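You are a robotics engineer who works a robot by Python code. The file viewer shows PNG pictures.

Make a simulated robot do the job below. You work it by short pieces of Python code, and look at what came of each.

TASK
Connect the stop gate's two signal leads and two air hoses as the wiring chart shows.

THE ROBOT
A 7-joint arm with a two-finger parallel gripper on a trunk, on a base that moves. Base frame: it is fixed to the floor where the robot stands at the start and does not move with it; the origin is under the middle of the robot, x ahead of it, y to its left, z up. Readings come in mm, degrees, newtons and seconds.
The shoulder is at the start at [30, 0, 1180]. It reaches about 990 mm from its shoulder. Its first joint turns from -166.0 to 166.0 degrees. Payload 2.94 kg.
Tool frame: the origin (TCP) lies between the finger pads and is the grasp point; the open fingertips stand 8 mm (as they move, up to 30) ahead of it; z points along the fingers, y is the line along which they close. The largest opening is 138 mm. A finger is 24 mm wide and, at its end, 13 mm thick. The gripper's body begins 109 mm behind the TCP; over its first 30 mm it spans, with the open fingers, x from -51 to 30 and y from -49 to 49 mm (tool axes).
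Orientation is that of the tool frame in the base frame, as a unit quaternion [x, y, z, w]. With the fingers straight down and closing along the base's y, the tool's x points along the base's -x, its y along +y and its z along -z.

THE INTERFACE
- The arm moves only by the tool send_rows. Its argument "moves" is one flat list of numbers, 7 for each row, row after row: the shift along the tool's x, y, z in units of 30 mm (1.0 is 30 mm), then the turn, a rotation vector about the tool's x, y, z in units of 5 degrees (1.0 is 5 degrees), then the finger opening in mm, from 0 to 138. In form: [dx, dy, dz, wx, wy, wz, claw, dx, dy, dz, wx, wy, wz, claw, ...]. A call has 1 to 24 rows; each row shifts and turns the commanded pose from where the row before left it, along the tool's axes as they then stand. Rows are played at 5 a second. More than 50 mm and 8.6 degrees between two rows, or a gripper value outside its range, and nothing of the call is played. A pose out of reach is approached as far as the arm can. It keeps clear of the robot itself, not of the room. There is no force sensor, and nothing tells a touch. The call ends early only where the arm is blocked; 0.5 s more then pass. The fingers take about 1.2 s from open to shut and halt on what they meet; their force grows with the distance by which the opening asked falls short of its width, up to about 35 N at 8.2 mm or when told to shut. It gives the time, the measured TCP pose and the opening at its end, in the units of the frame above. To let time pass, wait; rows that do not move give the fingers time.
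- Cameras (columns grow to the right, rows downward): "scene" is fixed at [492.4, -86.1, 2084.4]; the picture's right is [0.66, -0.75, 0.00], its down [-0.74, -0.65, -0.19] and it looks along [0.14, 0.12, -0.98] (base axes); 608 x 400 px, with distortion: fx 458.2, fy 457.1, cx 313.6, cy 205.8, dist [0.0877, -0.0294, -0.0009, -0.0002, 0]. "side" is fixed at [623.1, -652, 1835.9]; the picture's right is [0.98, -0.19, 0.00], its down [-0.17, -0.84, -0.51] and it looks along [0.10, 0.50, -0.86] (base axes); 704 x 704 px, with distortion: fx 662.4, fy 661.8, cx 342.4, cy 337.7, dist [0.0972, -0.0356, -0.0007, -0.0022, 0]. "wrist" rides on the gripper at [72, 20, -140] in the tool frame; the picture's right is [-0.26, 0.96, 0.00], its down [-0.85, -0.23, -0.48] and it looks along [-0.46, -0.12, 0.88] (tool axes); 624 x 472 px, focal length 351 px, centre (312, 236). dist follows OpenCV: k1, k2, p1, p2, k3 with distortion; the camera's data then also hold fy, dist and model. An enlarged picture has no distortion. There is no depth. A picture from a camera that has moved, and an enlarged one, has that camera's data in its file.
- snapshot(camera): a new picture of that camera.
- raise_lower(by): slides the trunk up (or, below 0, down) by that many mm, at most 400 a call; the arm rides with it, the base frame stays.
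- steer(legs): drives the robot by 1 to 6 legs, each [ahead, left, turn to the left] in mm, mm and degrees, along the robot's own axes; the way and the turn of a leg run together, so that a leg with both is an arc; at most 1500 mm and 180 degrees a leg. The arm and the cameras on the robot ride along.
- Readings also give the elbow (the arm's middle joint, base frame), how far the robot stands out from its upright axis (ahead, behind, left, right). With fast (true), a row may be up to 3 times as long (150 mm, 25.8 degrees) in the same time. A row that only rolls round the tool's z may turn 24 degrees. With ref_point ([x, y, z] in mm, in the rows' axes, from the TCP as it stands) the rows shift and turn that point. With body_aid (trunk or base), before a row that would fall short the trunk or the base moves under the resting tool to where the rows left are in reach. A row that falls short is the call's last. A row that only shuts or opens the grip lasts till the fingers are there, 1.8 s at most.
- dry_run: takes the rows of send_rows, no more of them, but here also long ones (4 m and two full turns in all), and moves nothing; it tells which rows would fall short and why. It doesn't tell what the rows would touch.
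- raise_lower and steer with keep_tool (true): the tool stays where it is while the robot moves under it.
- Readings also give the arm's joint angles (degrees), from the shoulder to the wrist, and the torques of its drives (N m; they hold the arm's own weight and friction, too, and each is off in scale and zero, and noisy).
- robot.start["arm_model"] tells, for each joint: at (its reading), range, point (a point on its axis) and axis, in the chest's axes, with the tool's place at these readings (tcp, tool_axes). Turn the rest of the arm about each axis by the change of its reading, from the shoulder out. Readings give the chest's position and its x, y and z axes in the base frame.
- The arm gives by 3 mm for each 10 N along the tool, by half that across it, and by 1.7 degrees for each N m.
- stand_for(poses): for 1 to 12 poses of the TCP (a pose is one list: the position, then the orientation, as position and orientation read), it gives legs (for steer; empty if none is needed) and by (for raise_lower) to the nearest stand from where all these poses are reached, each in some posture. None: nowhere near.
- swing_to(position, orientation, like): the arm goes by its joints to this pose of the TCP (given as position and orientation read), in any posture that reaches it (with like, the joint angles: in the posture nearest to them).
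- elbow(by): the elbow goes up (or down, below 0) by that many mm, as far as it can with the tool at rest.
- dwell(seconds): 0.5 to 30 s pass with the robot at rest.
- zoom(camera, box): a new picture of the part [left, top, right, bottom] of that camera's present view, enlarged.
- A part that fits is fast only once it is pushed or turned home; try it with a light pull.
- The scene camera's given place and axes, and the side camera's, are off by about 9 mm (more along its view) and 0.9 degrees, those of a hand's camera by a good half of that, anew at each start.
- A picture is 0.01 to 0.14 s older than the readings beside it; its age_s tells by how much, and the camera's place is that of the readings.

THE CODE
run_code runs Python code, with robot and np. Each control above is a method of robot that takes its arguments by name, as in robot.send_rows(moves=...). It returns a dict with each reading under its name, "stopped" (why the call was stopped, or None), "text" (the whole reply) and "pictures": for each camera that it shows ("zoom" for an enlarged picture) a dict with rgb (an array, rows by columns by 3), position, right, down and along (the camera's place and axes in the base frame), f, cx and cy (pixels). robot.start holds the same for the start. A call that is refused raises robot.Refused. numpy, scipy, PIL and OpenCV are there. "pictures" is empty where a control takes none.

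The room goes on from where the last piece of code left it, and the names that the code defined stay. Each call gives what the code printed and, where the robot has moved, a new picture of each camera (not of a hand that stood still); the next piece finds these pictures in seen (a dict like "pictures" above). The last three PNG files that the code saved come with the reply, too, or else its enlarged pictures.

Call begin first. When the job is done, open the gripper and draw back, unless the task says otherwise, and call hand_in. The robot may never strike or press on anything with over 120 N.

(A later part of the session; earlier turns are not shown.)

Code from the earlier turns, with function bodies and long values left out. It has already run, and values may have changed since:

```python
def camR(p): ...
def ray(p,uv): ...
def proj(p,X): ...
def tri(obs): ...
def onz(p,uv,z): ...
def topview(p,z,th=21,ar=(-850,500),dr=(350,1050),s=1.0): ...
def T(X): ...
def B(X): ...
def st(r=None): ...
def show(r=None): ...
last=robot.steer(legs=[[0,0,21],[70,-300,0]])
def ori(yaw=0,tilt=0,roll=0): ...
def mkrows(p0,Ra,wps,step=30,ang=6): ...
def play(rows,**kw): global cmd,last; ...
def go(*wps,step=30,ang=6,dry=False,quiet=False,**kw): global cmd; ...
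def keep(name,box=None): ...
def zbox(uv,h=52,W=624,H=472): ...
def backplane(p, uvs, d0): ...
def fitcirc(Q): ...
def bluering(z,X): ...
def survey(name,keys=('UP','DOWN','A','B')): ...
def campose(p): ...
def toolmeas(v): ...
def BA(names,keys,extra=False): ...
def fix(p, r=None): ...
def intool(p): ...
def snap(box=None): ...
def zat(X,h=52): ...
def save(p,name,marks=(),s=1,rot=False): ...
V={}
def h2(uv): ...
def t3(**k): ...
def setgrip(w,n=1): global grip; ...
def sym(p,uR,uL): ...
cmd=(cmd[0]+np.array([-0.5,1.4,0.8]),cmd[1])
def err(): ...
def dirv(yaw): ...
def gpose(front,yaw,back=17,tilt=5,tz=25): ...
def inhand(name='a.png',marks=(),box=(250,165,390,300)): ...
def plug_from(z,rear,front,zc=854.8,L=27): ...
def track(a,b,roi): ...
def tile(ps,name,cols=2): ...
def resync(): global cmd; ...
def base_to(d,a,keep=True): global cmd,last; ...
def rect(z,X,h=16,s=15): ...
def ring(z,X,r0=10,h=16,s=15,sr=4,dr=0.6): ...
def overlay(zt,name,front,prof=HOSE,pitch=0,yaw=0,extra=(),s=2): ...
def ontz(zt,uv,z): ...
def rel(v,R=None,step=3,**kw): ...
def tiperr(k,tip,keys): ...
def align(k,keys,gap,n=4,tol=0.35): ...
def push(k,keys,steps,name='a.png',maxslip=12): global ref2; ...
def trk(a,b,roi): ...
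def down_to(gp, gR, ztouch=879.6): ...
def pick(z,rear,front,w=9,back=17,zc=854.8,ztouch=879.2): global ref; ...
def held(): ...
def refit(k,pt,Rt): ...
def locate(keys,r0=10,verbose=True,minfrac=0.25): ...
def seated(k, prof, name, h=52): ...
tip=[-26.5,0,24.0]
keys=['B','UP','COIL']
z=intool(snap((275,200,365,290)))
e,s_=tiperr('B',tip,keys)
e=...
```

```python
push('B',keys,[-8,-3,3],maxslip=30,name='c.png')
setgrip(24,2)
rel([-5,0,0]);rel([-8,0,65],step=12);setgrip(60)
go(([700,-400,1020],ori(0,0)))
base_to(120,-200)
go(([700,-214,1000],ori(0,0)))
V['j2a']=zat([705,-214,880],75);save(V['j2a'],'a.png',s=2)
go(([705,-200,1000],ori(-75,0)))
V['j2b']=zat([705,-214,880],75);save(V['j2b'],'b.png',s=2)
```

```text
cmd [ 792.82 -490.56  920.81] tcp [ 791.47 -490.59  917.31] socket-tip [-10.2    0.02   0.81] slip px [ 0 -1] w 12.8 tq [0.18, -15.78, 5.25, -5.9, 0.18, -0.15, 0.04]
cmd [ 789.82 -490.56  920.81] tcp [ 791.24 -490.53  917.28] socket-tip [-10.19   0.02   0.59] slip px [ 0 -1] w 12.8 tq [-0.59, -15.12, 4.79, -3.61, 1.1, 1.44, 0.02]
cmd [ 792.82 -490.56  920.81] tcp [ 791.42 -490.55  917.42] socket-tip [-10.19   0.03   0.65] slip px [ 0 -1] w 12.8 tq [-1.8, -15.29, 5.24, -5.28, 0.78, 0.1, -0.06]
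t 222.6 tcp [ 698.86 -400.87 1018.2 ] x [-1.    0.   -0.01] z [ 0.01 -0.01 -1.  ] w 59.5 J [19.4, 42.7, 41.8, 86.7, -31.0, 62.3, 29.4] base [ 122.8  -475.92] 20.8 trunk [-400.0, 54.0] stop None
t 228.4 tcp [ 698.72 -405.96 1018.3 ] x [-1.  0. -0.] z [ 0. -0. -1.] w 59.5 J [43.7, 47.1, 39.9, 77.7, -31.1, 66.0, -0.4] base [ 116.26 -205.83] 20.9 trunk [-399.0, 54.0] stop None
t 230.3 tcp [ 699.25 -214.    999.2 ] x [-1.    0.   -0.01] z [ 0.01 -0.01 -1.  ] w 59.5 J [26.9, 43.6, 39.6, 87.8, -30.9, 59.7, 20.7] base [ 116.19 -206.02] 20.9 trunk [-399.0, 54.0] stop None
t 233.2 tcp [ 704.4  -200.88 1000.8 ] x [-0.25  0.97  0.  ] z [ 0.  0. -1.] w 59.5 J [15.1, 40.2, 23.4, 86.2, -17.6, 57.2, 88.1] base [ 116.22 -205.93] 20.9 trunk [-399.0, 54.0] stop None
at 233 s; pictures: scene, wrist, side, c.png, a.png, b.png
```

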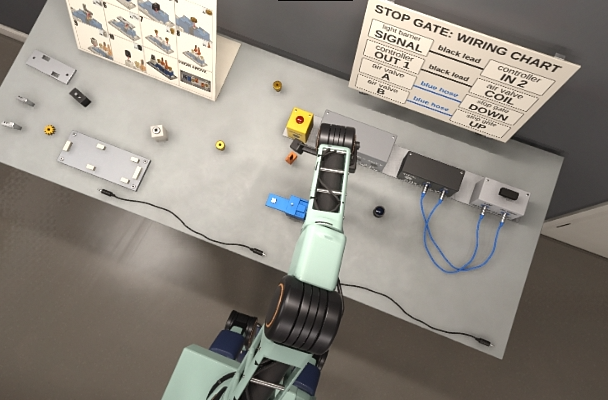

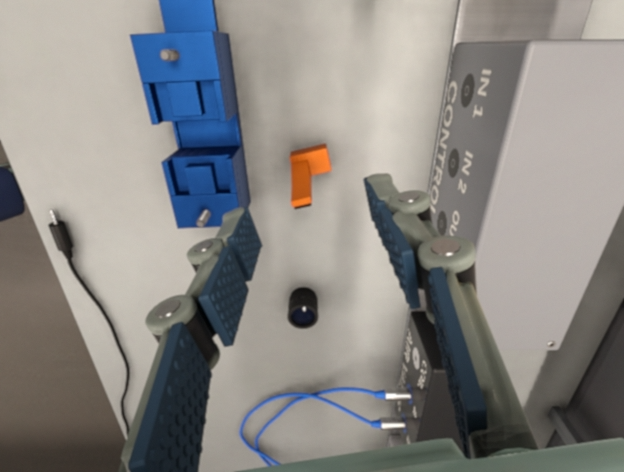

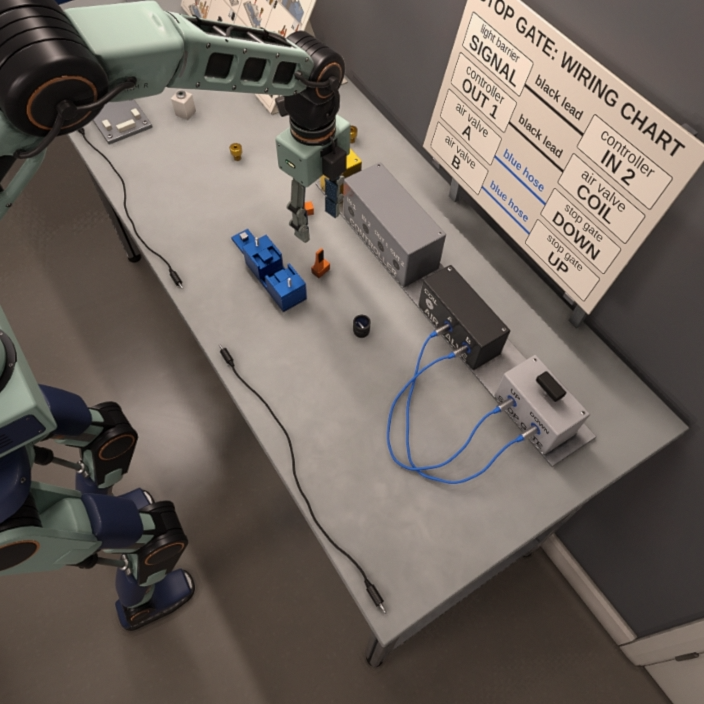

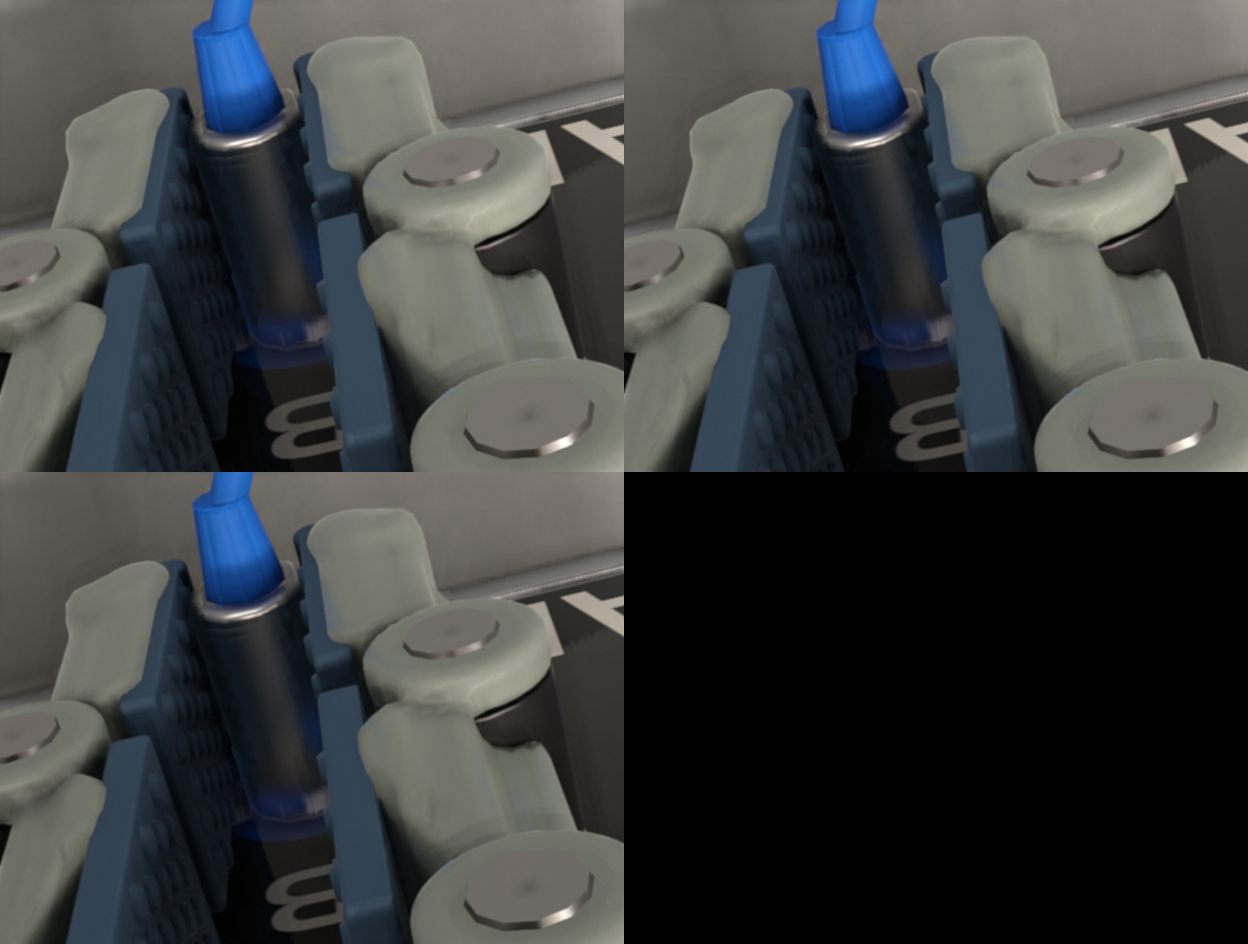

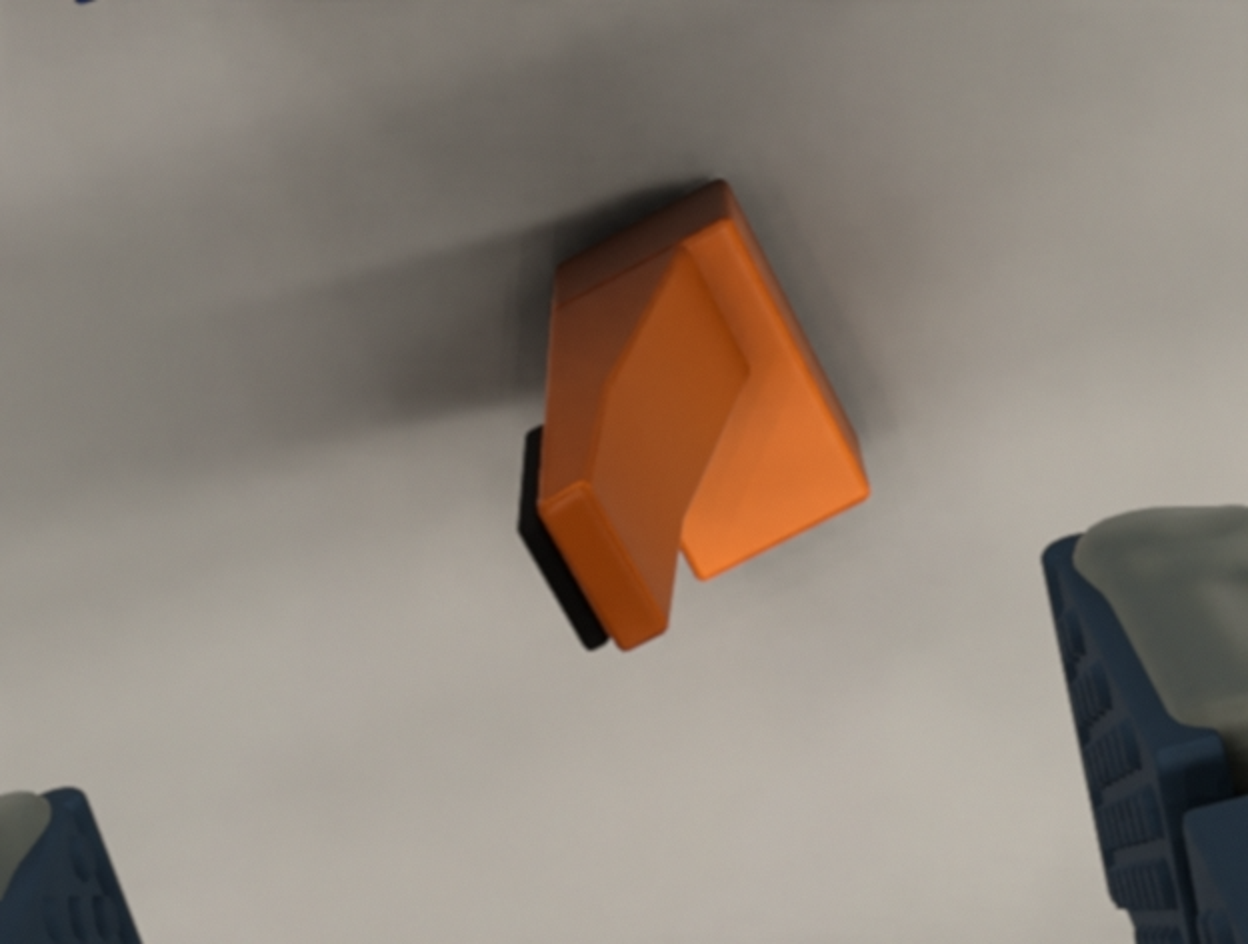

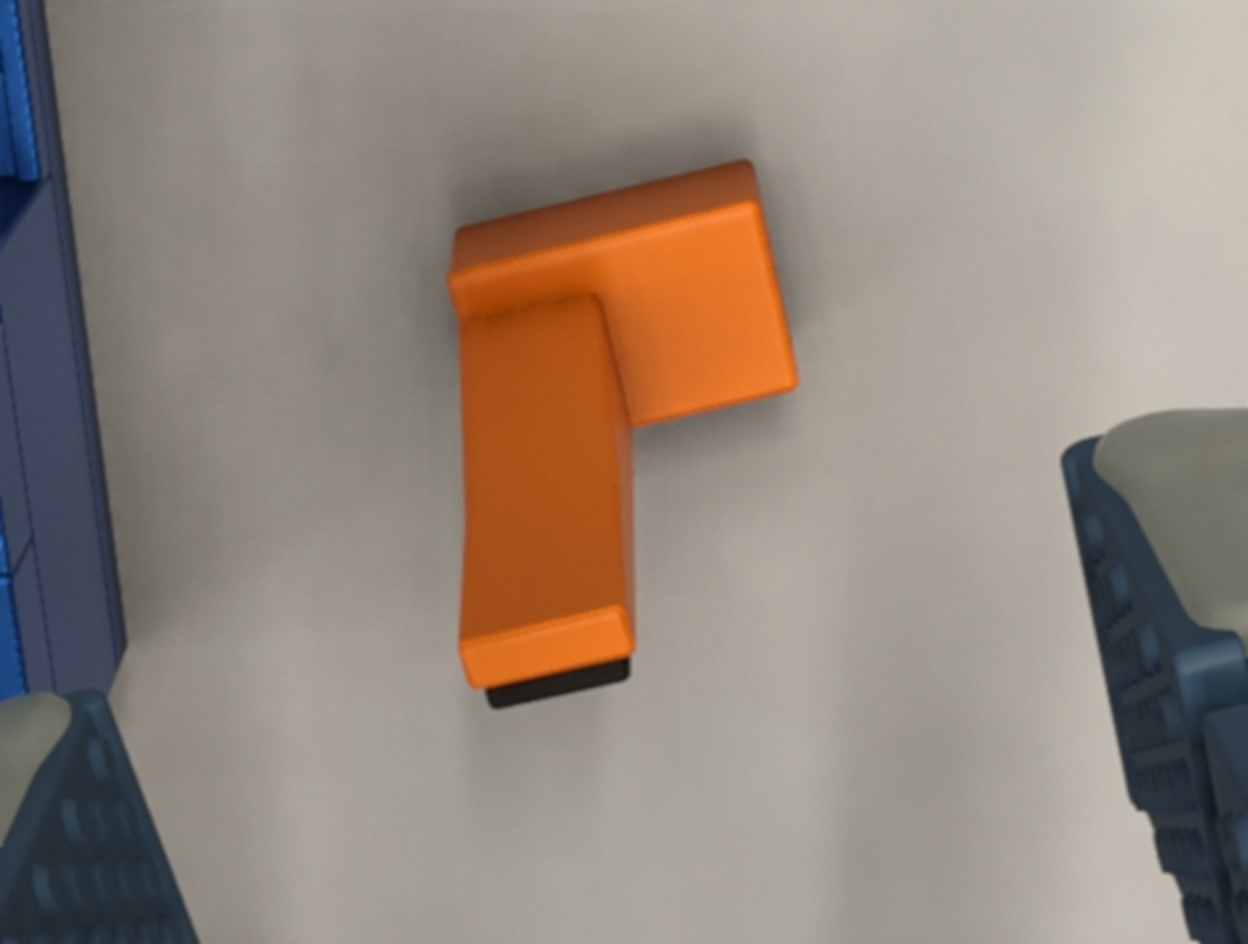

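```python
C={}
for k,(a,b) in dict(t1=((587,480),(459,645)),t2=((668,629),(625,604)),t3=((623,653),(635,652)),t4=((537,504),(473,690)),b1=((728,218),(448,274)),b2=((870,494),(756,200)),b3=((702,582),(798,388)),bb=((724,179),(457,229))).items():
    X,e=t3(j2a=a,j2b=b);C[k]=X;print(k,X,e)
top2=np.mean([C[k] for k in('t1','t2','t3','t4')],0);v=C['b2']-C['b1'];yaw2=np.degrees(np.arctan2(v[1],v[0]));print(top2,yaw2,np.linalg.norm(v))
go(([742,-75,1010],ori(-20,0)))
V['j1a']=zat([750,-76,880],75);save(V['j1a'],'a.png',s=2)
go(([740,-65,1010],ori(-105,0)))
V['j1b']=zat([750,-76,880],75);save(V['j1b'],'b.png',s=2)
```

```text
t1 [ 691.58 -213.67  922.1 ] [0.01, 0.01]
t2 [ 705.04 -210.64  921.37] [0.18, 0.18]
t3 [ 705.82 -214.52  922.02] [0.17, 0.17]
t4 [ 692.59 -217.91  921.5 ] [0.06, 0.06]
b1 [ 688.47 -199.52  865.24] [0.21, 0.21]
b2 [ 717.68 -192.57  865.29] [0.22, 0.22]
b3 [ 721.95 -210.5   866.11] [0.1, 0.1]
bb [ 688.55 -199.37  849.32] [0.15, 0.15]
[ 698.76 -214.18  921.75] 13.387967898194736 30.020032270250056
t 235.7 tcp [ 742.15  -74.62 1010.5 ] x [-0.94  0.34  0.  ] z [-0. -0. -1.] w 59.5 J [6.7, 49.9, 34.7, 70.9, -28.2, 67.6, 48.8] base [ 116.19 -206.02] 20.9 trunk [-399.0, 54.0] stop None
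t 238.9 tcp [ 739.94  -63.92 1010.8 ] x [ 0.26  0.97 -0.  ] z [-0. -0. -1.] w 59.5 J [-3.3, 46.6, 17.6, 70.9, -13.9, 64.6, 126.6] base [ 116.19 -206.02] 20.9 trunk [-399.0, 54.0] stop None
at 239 s; pictures: scene, wrist, side, a.png, b.png
```

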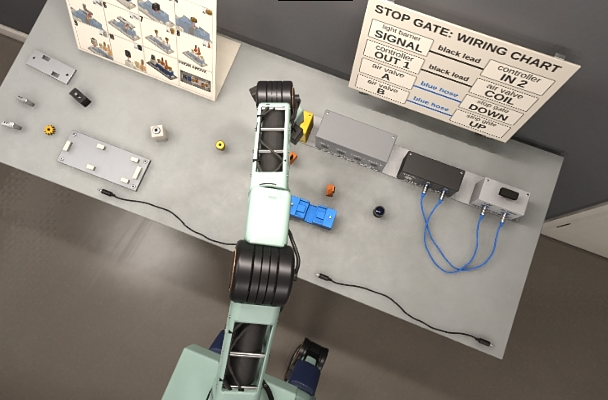

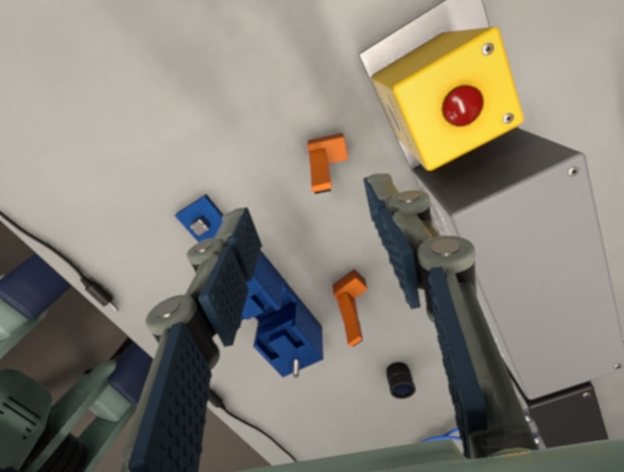

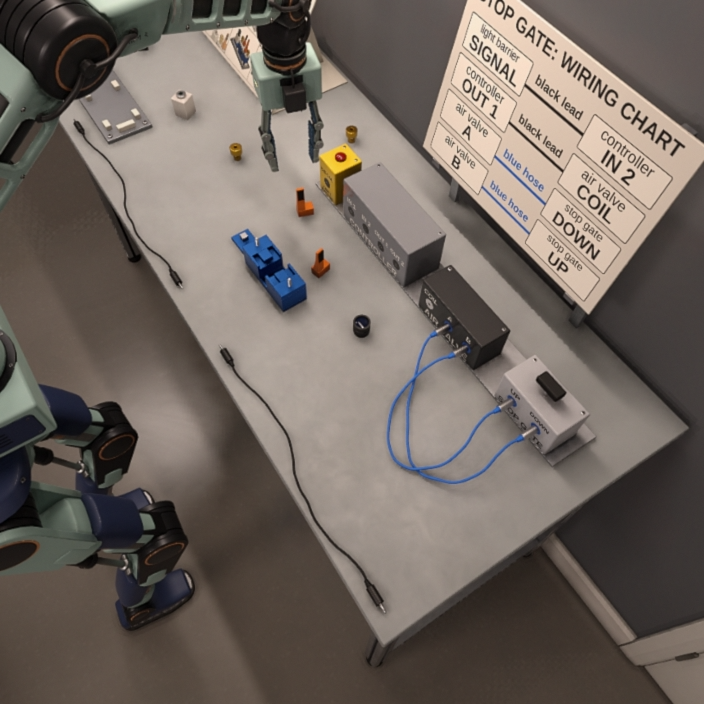

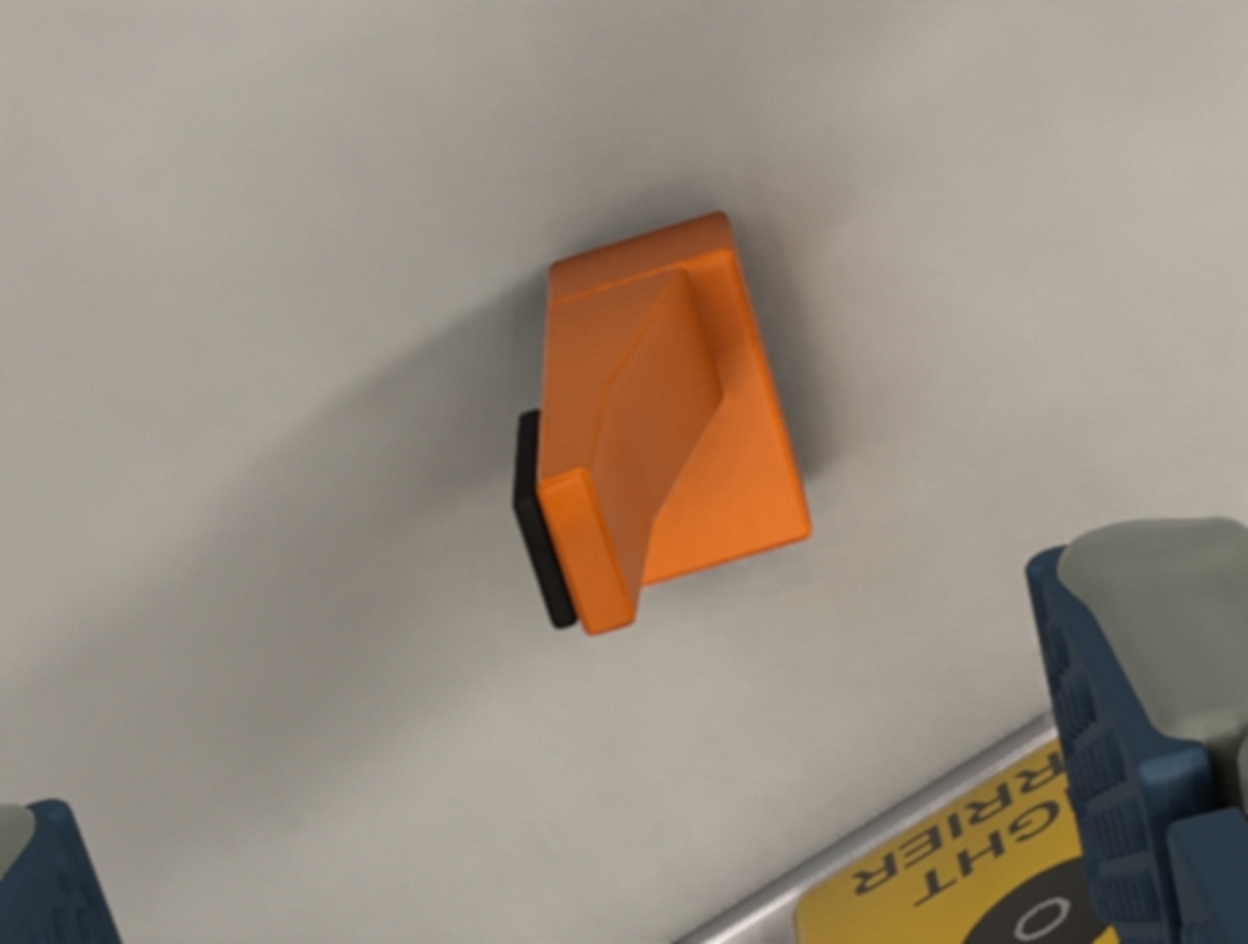

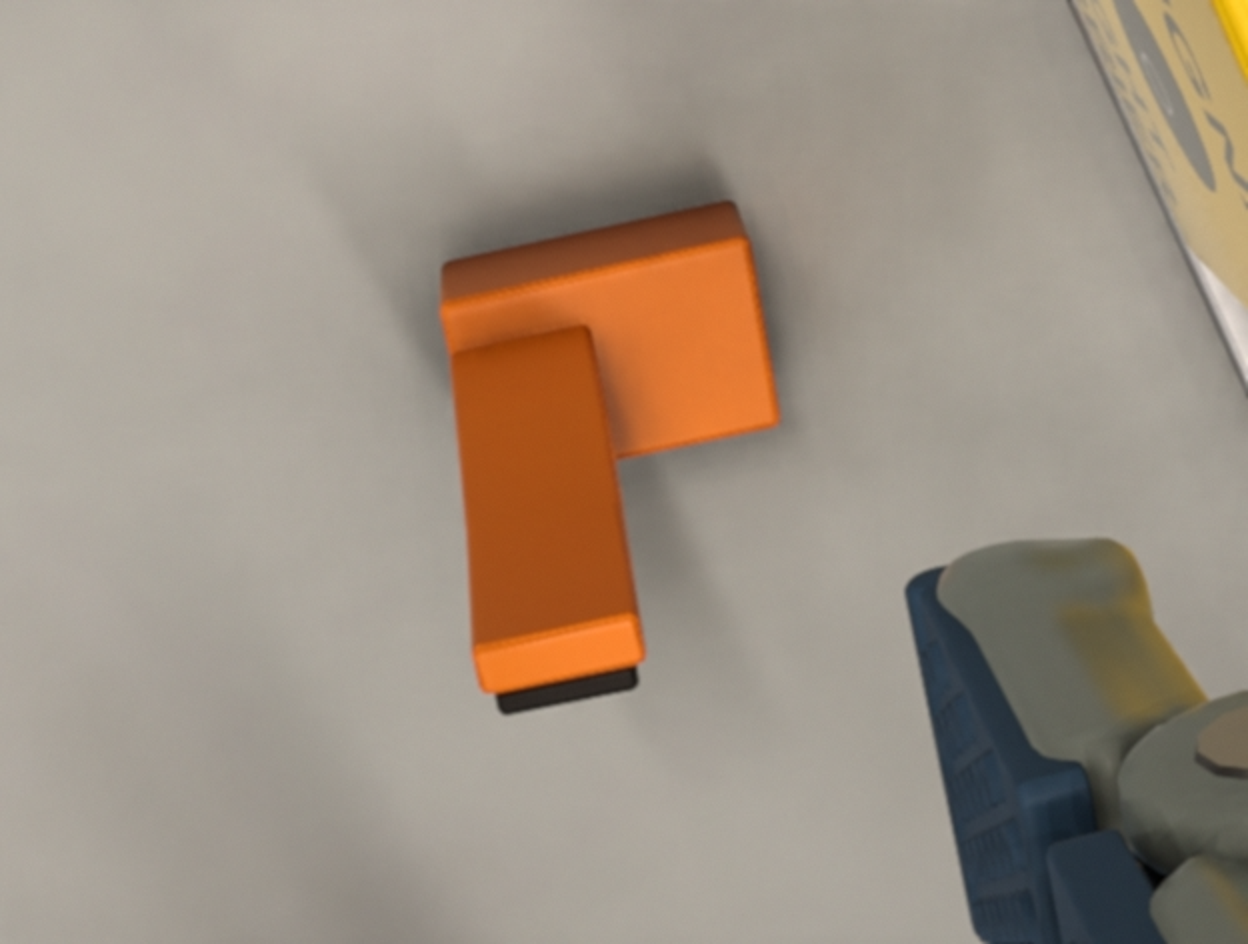

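```python
C1={}
for k,(a,b) in dict(t1=((588,467),(473,648)),t2=((635,621),(637,612)),t3=((587,636),(645,658)),t4=((536,483),(482,694)),b1=((735,248),(440,305)),b2=((812,537),(748,236)),bb=((725,210),(444,264))).items():
    X,e=t3(j1a=a,j1b=b);C1[k]=X;print(k,X,e)
top1=np.mean([C1[k] for k in('t1','t2','t3','t4')],0);v=C1['b2']-C1['b1'];yaw1=np.degrees(np.arctan2(v[1],v[0]));print(top1,yaw1)
base_to(120,-80)
setgrip(28)
J1=np.array([top1[0],top1[1],933.]);RJ1=ori(yaw1-90,0)
go((J1+[0,0,32],RJ1));e=err()
z=snap((240,150,380,280));save(z,'a.png',s=2,marks=[C1[k] for k in('t1','t2','t3','t4')])
```

```text
t1 [736.68 -70.66 922.34] [0.28, 0.28]
t2 [749.76 -74.99 921.6 ] [0.37, 0.37]
t3 [748.48 -78.87 921.77] [0.46, 0.46]
t4 [735.35 -74.71 922.25] [0.43, 0.43]
b1 [741.19 -56.67 866.98] [0.24, 0.24]
b2 [769.99 -66.16 865.8 ] [0.49, 0.49]
bb [741.33 -57.03 849.3 ] [0.27, 0.27]
[742.57 -74.81 921.99] -18.247140027118053
t 242.2 tcp [ 741.17  -66.85 1010.5 ] x [0.26 0.97 0.  ] z [-0.  0. -1.] w 59.5 J [9.3, 43.4, 17.3, 76.8, -13.2, 61.9, 114.7] base [120.63 -77.8 ] 20.9 trunk [-400.0, 54.0] stop None
t 243.9 tcp [740.09 -76.08 963.4 ] x [ 0.31  0.95 -0.  ] z [ 0. -0. -1.] w 27.9 J [8.8, 46.5, 15.1, 79.1, -13.2, 55.9, 117.1] base [120.67 -77.7 ] 20.9 trunk [-400.0, 54.0] stop None
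meas-cmd [-2.3  -0.21 -0.95] [-0.08 -0.14  0.16]
at 244 s; pictures: scene, wrist, side, a.png
```

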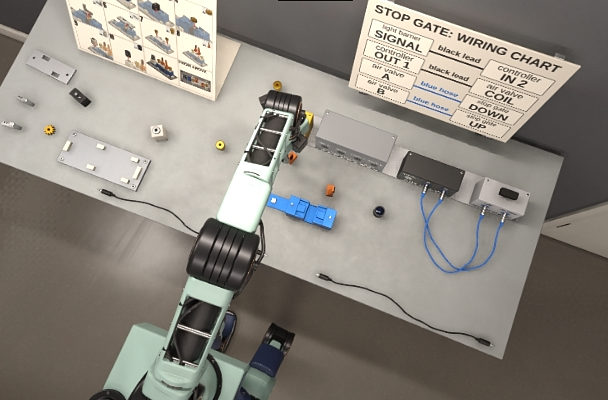

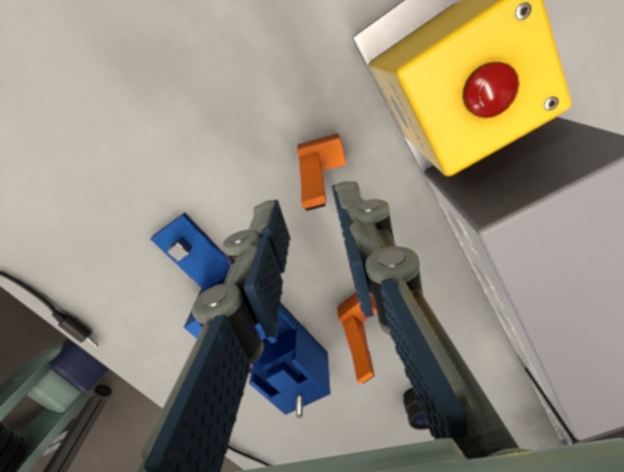

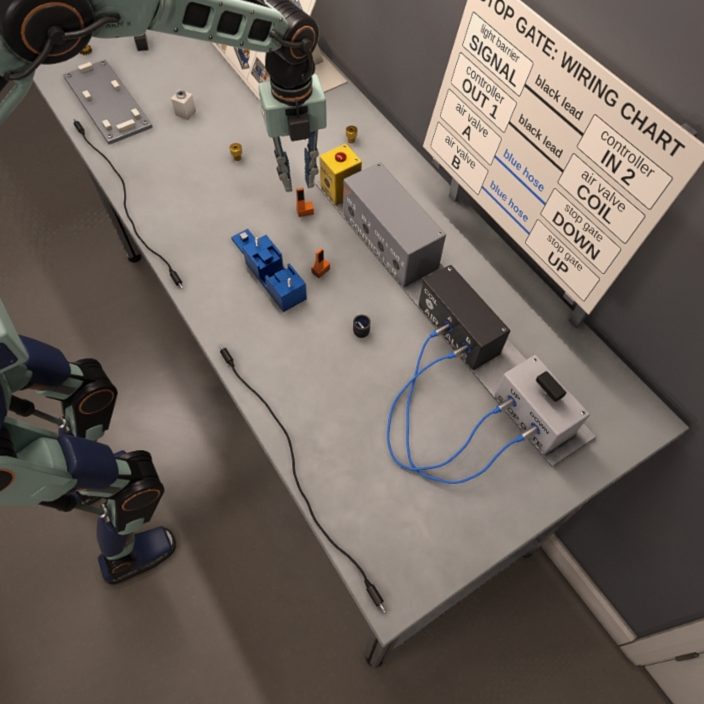

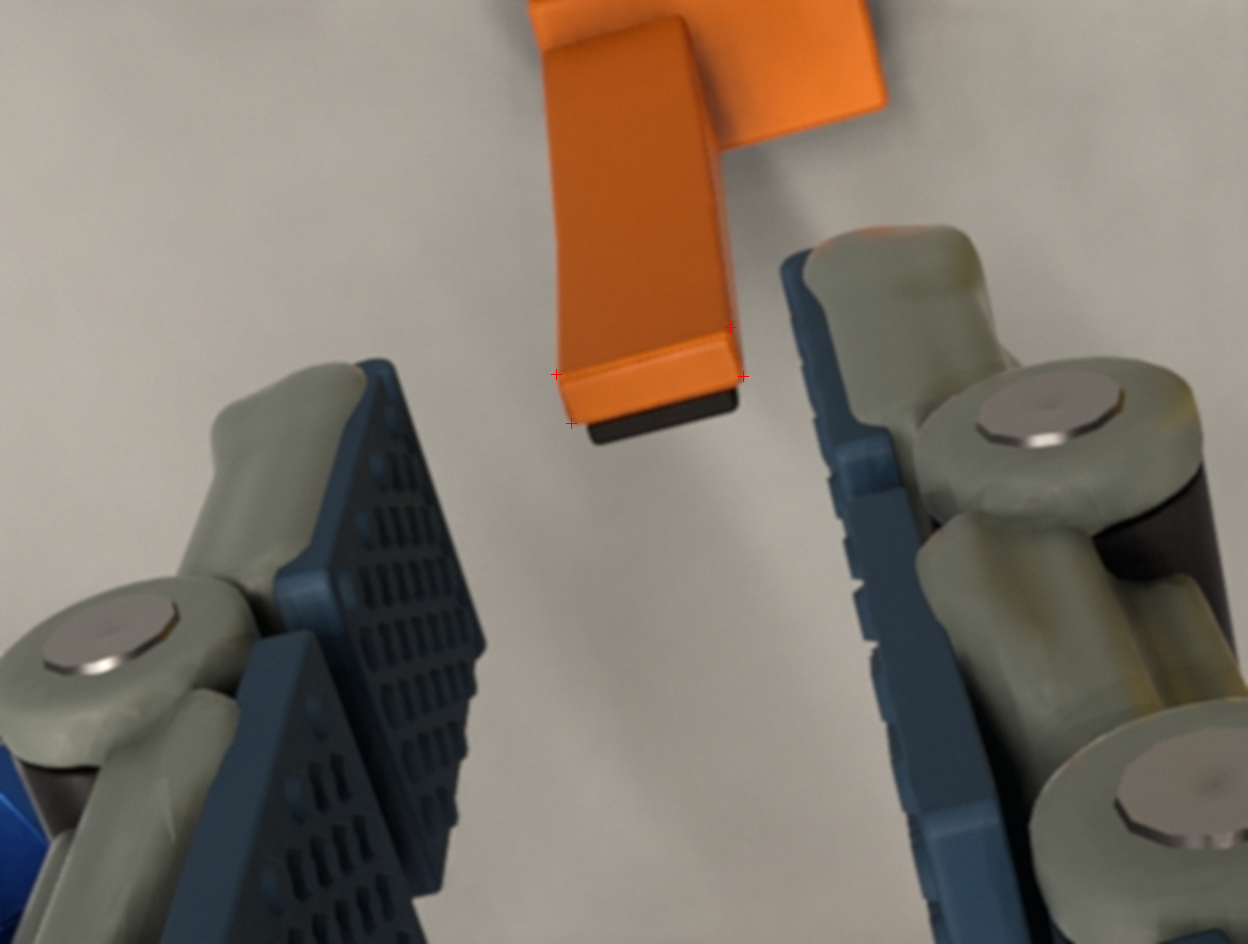

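```python
def goto_meas(p,R=None,step=6,n=2,tol=0.7):
    # bring the measured TCP to p
    for i in range(n):
        e=np.array(p)-snap()['tool'][0]
        if np.abs(e).max()<tol: break
        go((cmd[0]+e,R),step=step,quiet=True)
    print('at',snap()['tool'][0],'want',np.array(p))
jb=(250,150,390,290)
goto_meas(J1,RJ1)
a=snap(jb);print(setgrip(10,4));b=snap(jb);ZJ1=b['tool'][0][2];print(b['tool'][0])
rel([0,0,8],step=3);rel([0,0,17],step=6);c=snap(jb);print(last['gripper_width'])
tile([a,b,c],'a.png')
```

```text
at [742.84 -76.22 932.49] want [742.57 -74.81 933.  ]
14.1
[742.83 -76.26 932.53]
14.1
at 249 s; pictures: scene, wrist, side, a.png
```

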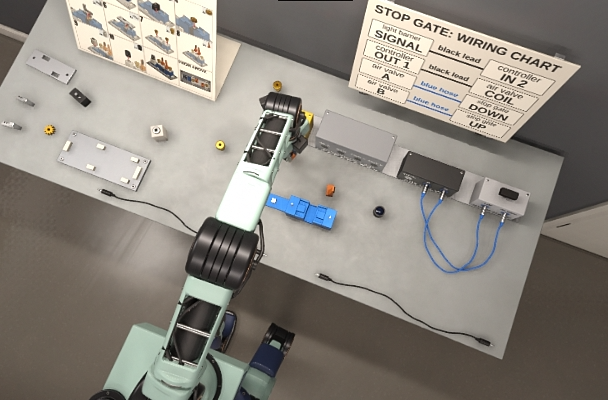

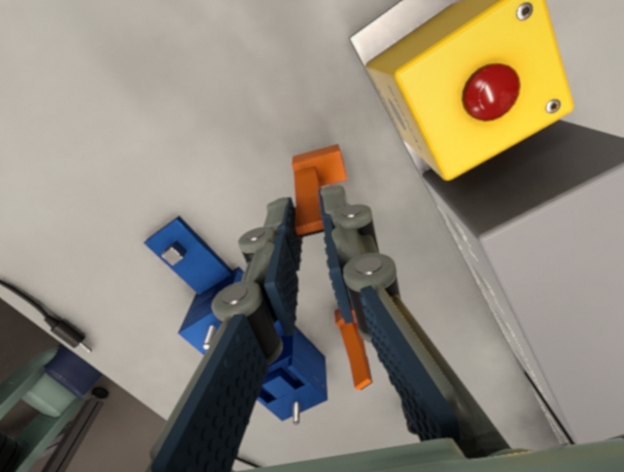

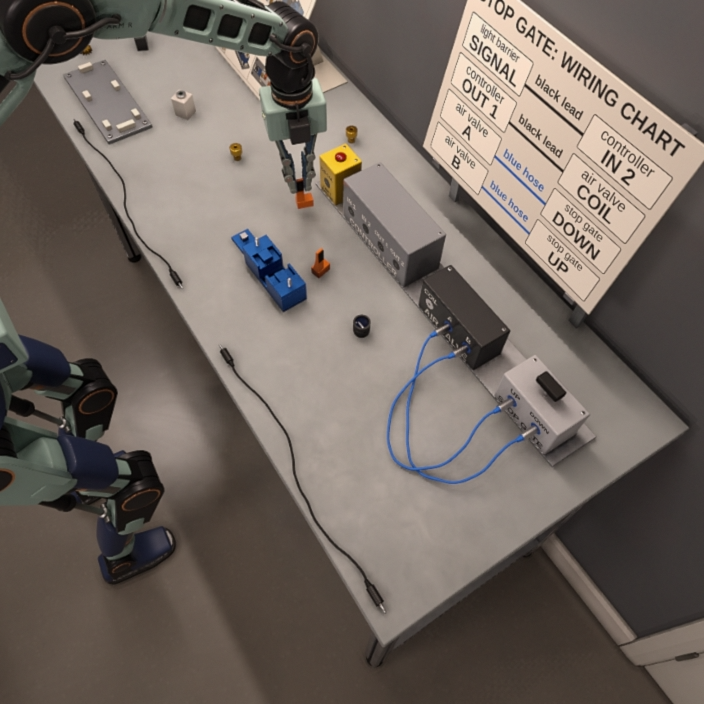

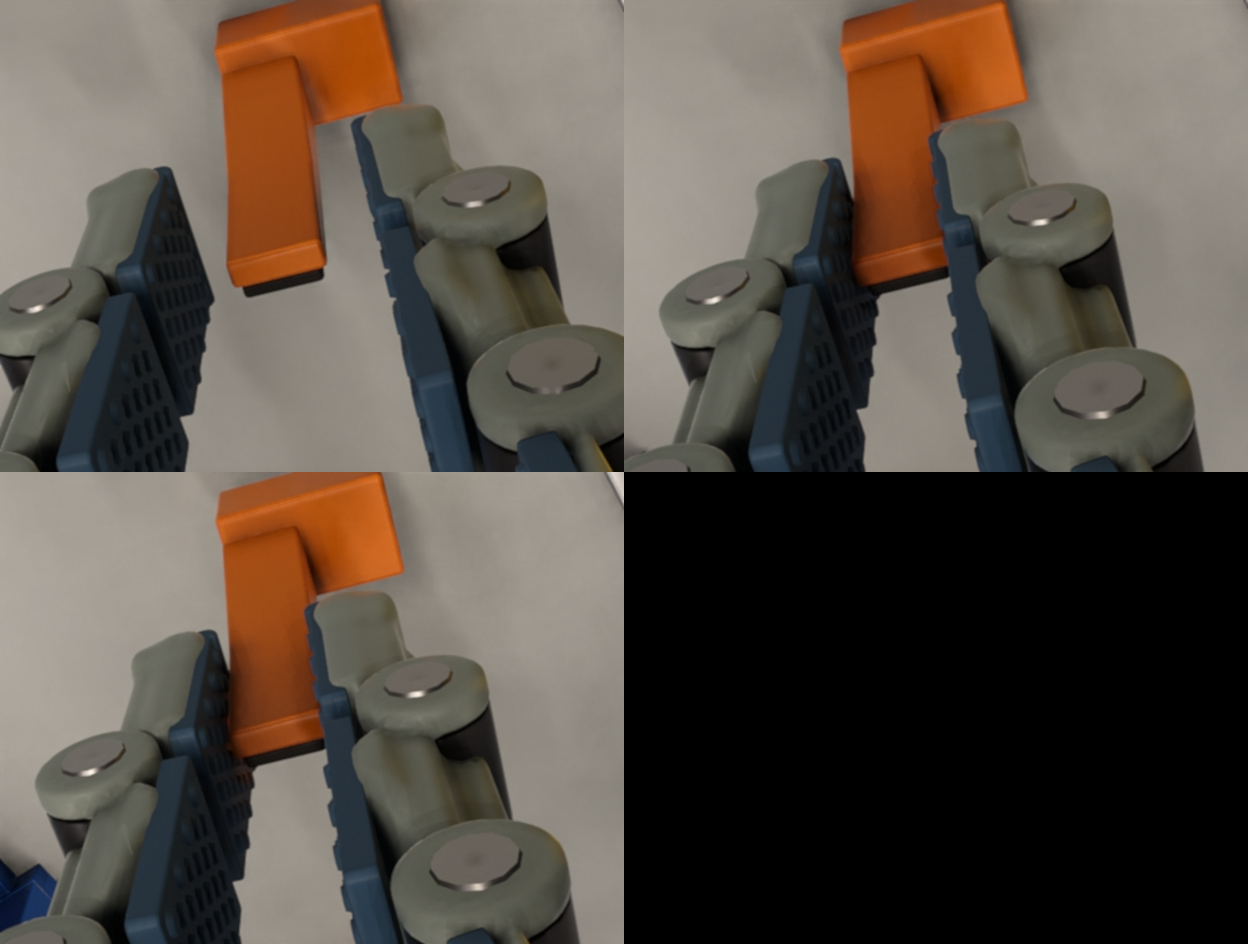

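```python
def setdown(p,R,ztouch):
    go((np.array([p[0],p[1],ztouch+10]),R),step=8,quiet=True)
    goto_meas([p[0],p[1],ztouch+3],R,step=3,n=1)
    e=snap()['tool'][0][2]-ztouch
    rel([0,0,-e-0.8],step=1.5);a=snap(jb);print(a['tool'][0],last['joint torques'])
    setgrip(17,2);setgrip(28,2);b=snap(jb)
    rel([0,0,35],step=8);c=snap(jb);tile([a,b,c],'a.png')
P1=np.array([795,45.])
go(([742,10,958],RJ1),([795,45,958],RJ1),step=14)
setdown(P1,RJ1,ZJ1)
J2=np.array([top2[0],top2[1],933.]);RJ2=ori(yaw2-90,0)
go(([760,30,1000],RJ1),([700,-190,1000],RJ2),(J2+[0,0,32],RJ2));err()
z=snap((240,150,380,280));save(z,'b.png',s=2,marks=[C[k] for k in('t1','t2','t3','t4')])
```

```text
t 251.9 tcp [795.6   43.68 956.7 ] x [ 0.31  0.95 -0.  ] z [ 0. -0. -1.] w 14.1 J [-4.6, 58.3, 14.0, 56.9, -13.2, 66.0, 125.3] base [120.67 -77.7 ] 20.9 trunk [-400.0, 54.0] stop None
at [794.46  45.88 936.17] want [795.    45.   935.53]
[795.51  45.03 933.37] [0.33, -14.62, 1.49, -5.76, 0.02, 0.06, 0.02]
t 260.2 tcp [ 699.55 -212.94  965.2 ] x [-0.23  0.97  0.  ] z [ 0.  0. -1.] w 28.1 J [27.8, 43.6, 21.4, 85.8, -17.7, 53.8, 75.1] base [120.67 -77.7 ] 20.9 trunk [-400.0, 54.0] stop None
meas-cmd [0.42 1.97 0.06] [ 0.21 -0.12  0.04]
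at 260 s; pictures: scene, wrist, side, a.png, b.png
```

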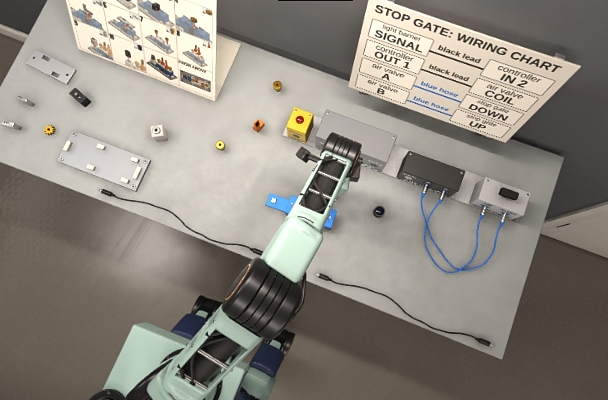

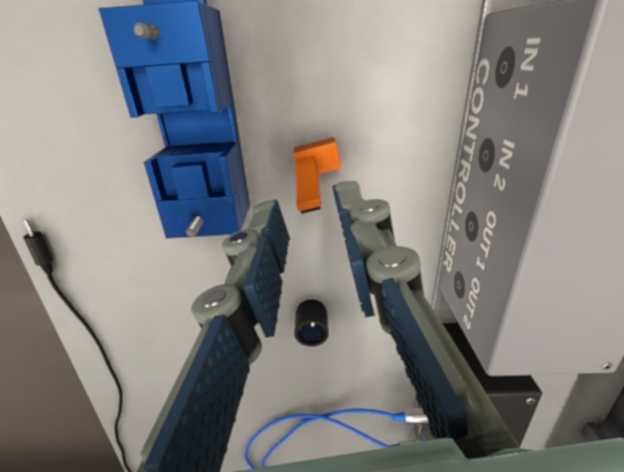

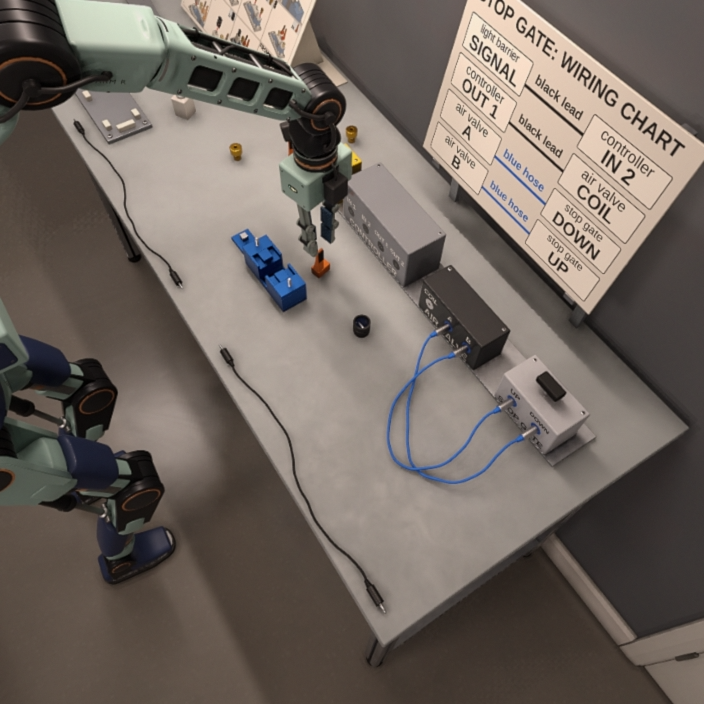

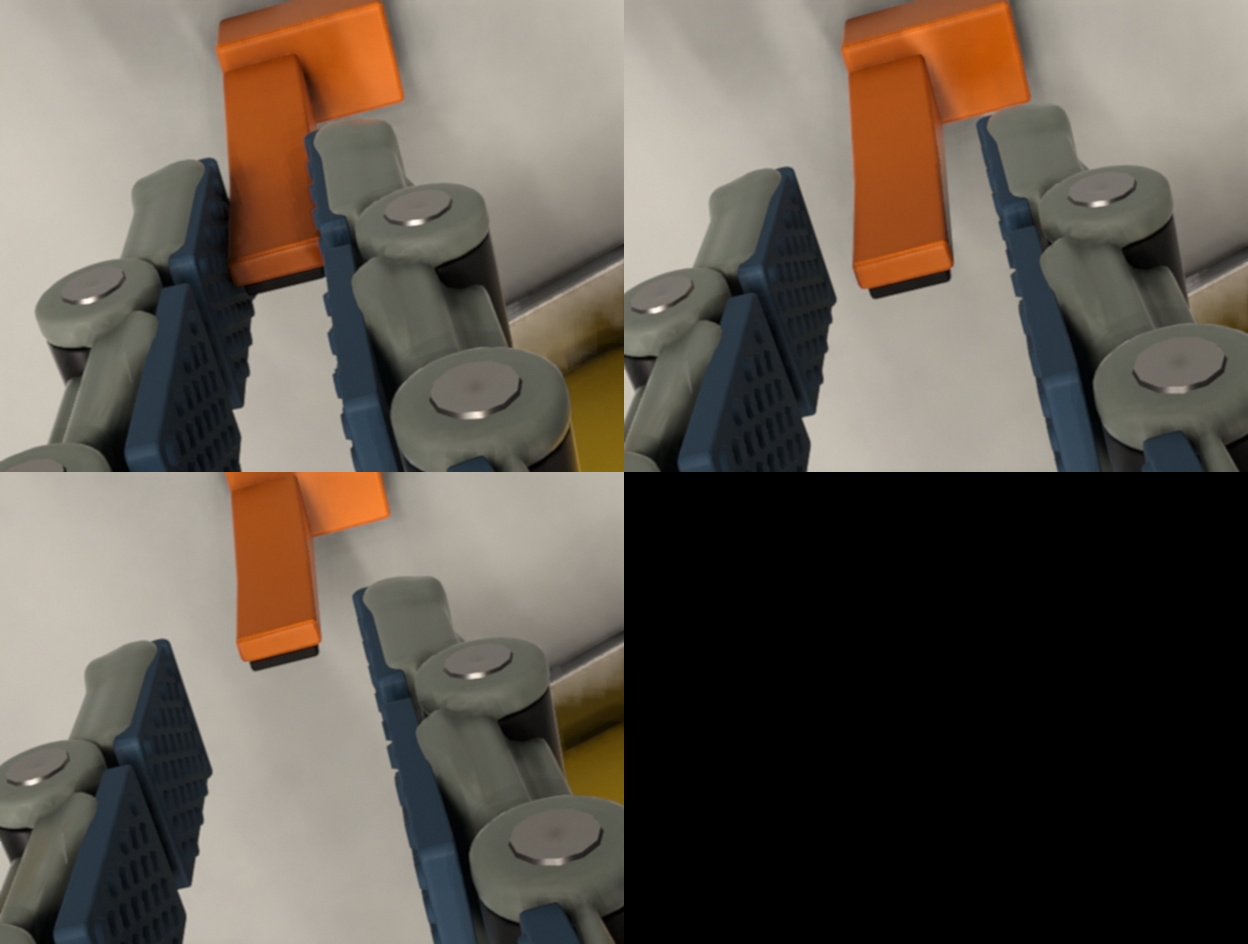

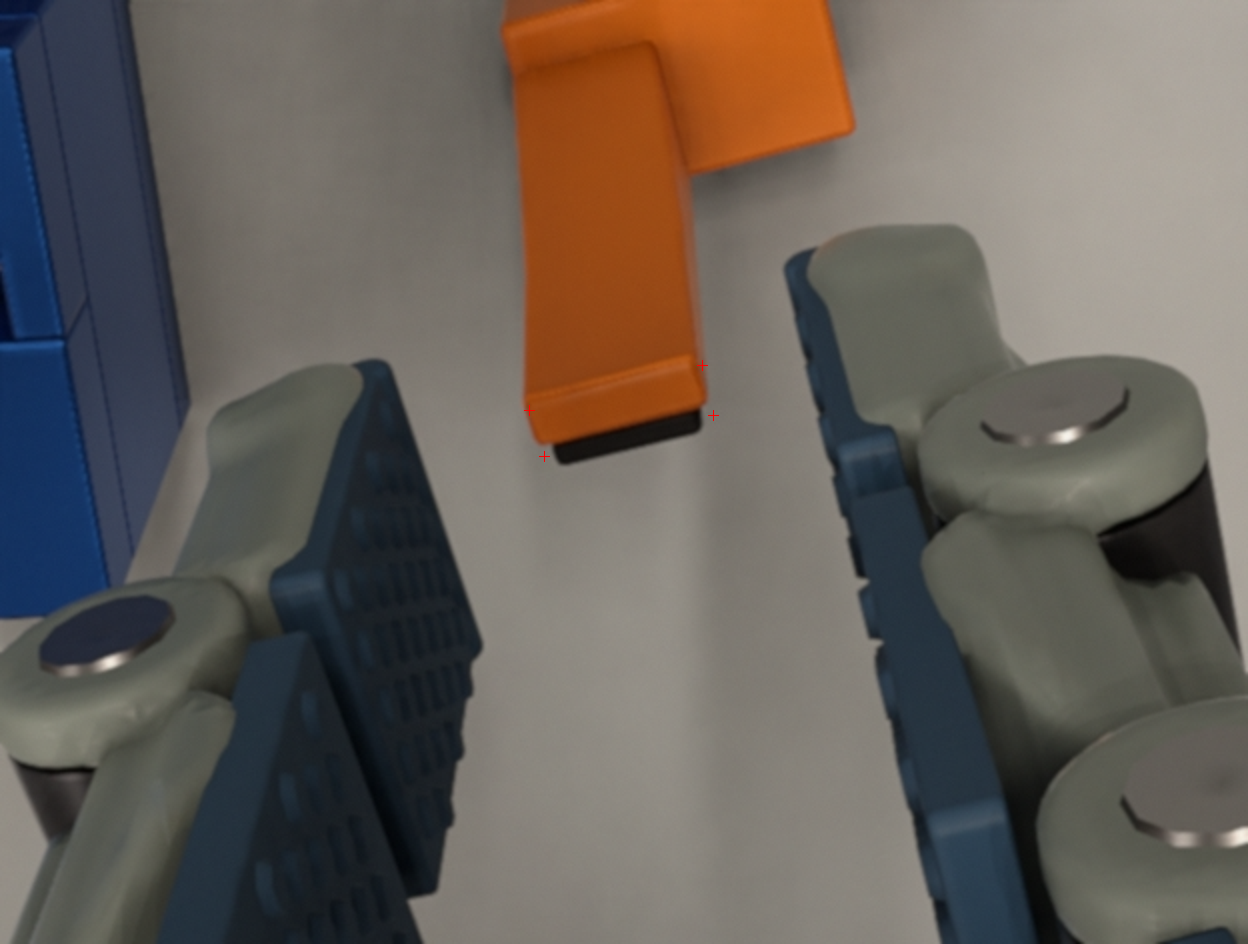

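```python
goto_meas(J2+[0,0.5,0],RJ2)
a=snap(jb);print(setgrip(10,4));b=snap(jb);ZJ2=b['tool'][0][2];print(b['tool'][0])
rel([0,0,8],step=3);rel([0,0,17],step=6);c=snap(jb);print(last['gripper_width']);tile([a,b,c],'b.png')
P2=np.array([790,105.])
if last['gripper_width']>13:
    go(([700,-200,1020],RJ2),([735,40,1020],RJ2),([790,105,1020],RJ2),step=16)
    setdown(P2,RJ2,ZJ2)
    go(([770,80,1010],RJ2))
```

```text
at [ 698.39 -215.01  932.81] want [ 698.76 -213.68  933.  ]
13.7
[ 698.2  -214.44  932.75]
13.7
t 271.6 tcp [ 791.38  106.36 1020.4 ] x [-0.23  0.97  0.  ] z [ 0.  0. -1.] w 13.7 J [-7.7, 57.7, 21.7, 48.9, -18.8, 75.9, 100.9] base [120.67 -77.7 ] 20.9 trunk [-400.0, 54.0] stop None
at [789.82 105.01 935.71] want [790.   105.   935.75]
[789.75 105.87 933.59] [-0.97, -14.41, 2.41, -5.99, 0.06, -0.17, 0.03]
t 279.6 tcp [ 769.97   79.87 1013.4 ] x [-0.23  0.97 -0.  ] z [ 0. -0. -1.] w 28.4 J [-3.8, 52.3, 22.2, 60.7, -18.5, 70.1, 100.8] base [120.7  -77.61] 20.9 trunk [-400.0, 54.0] stop None
at 280 s; pictures: scene, wrist, side, b.png, a.png
```

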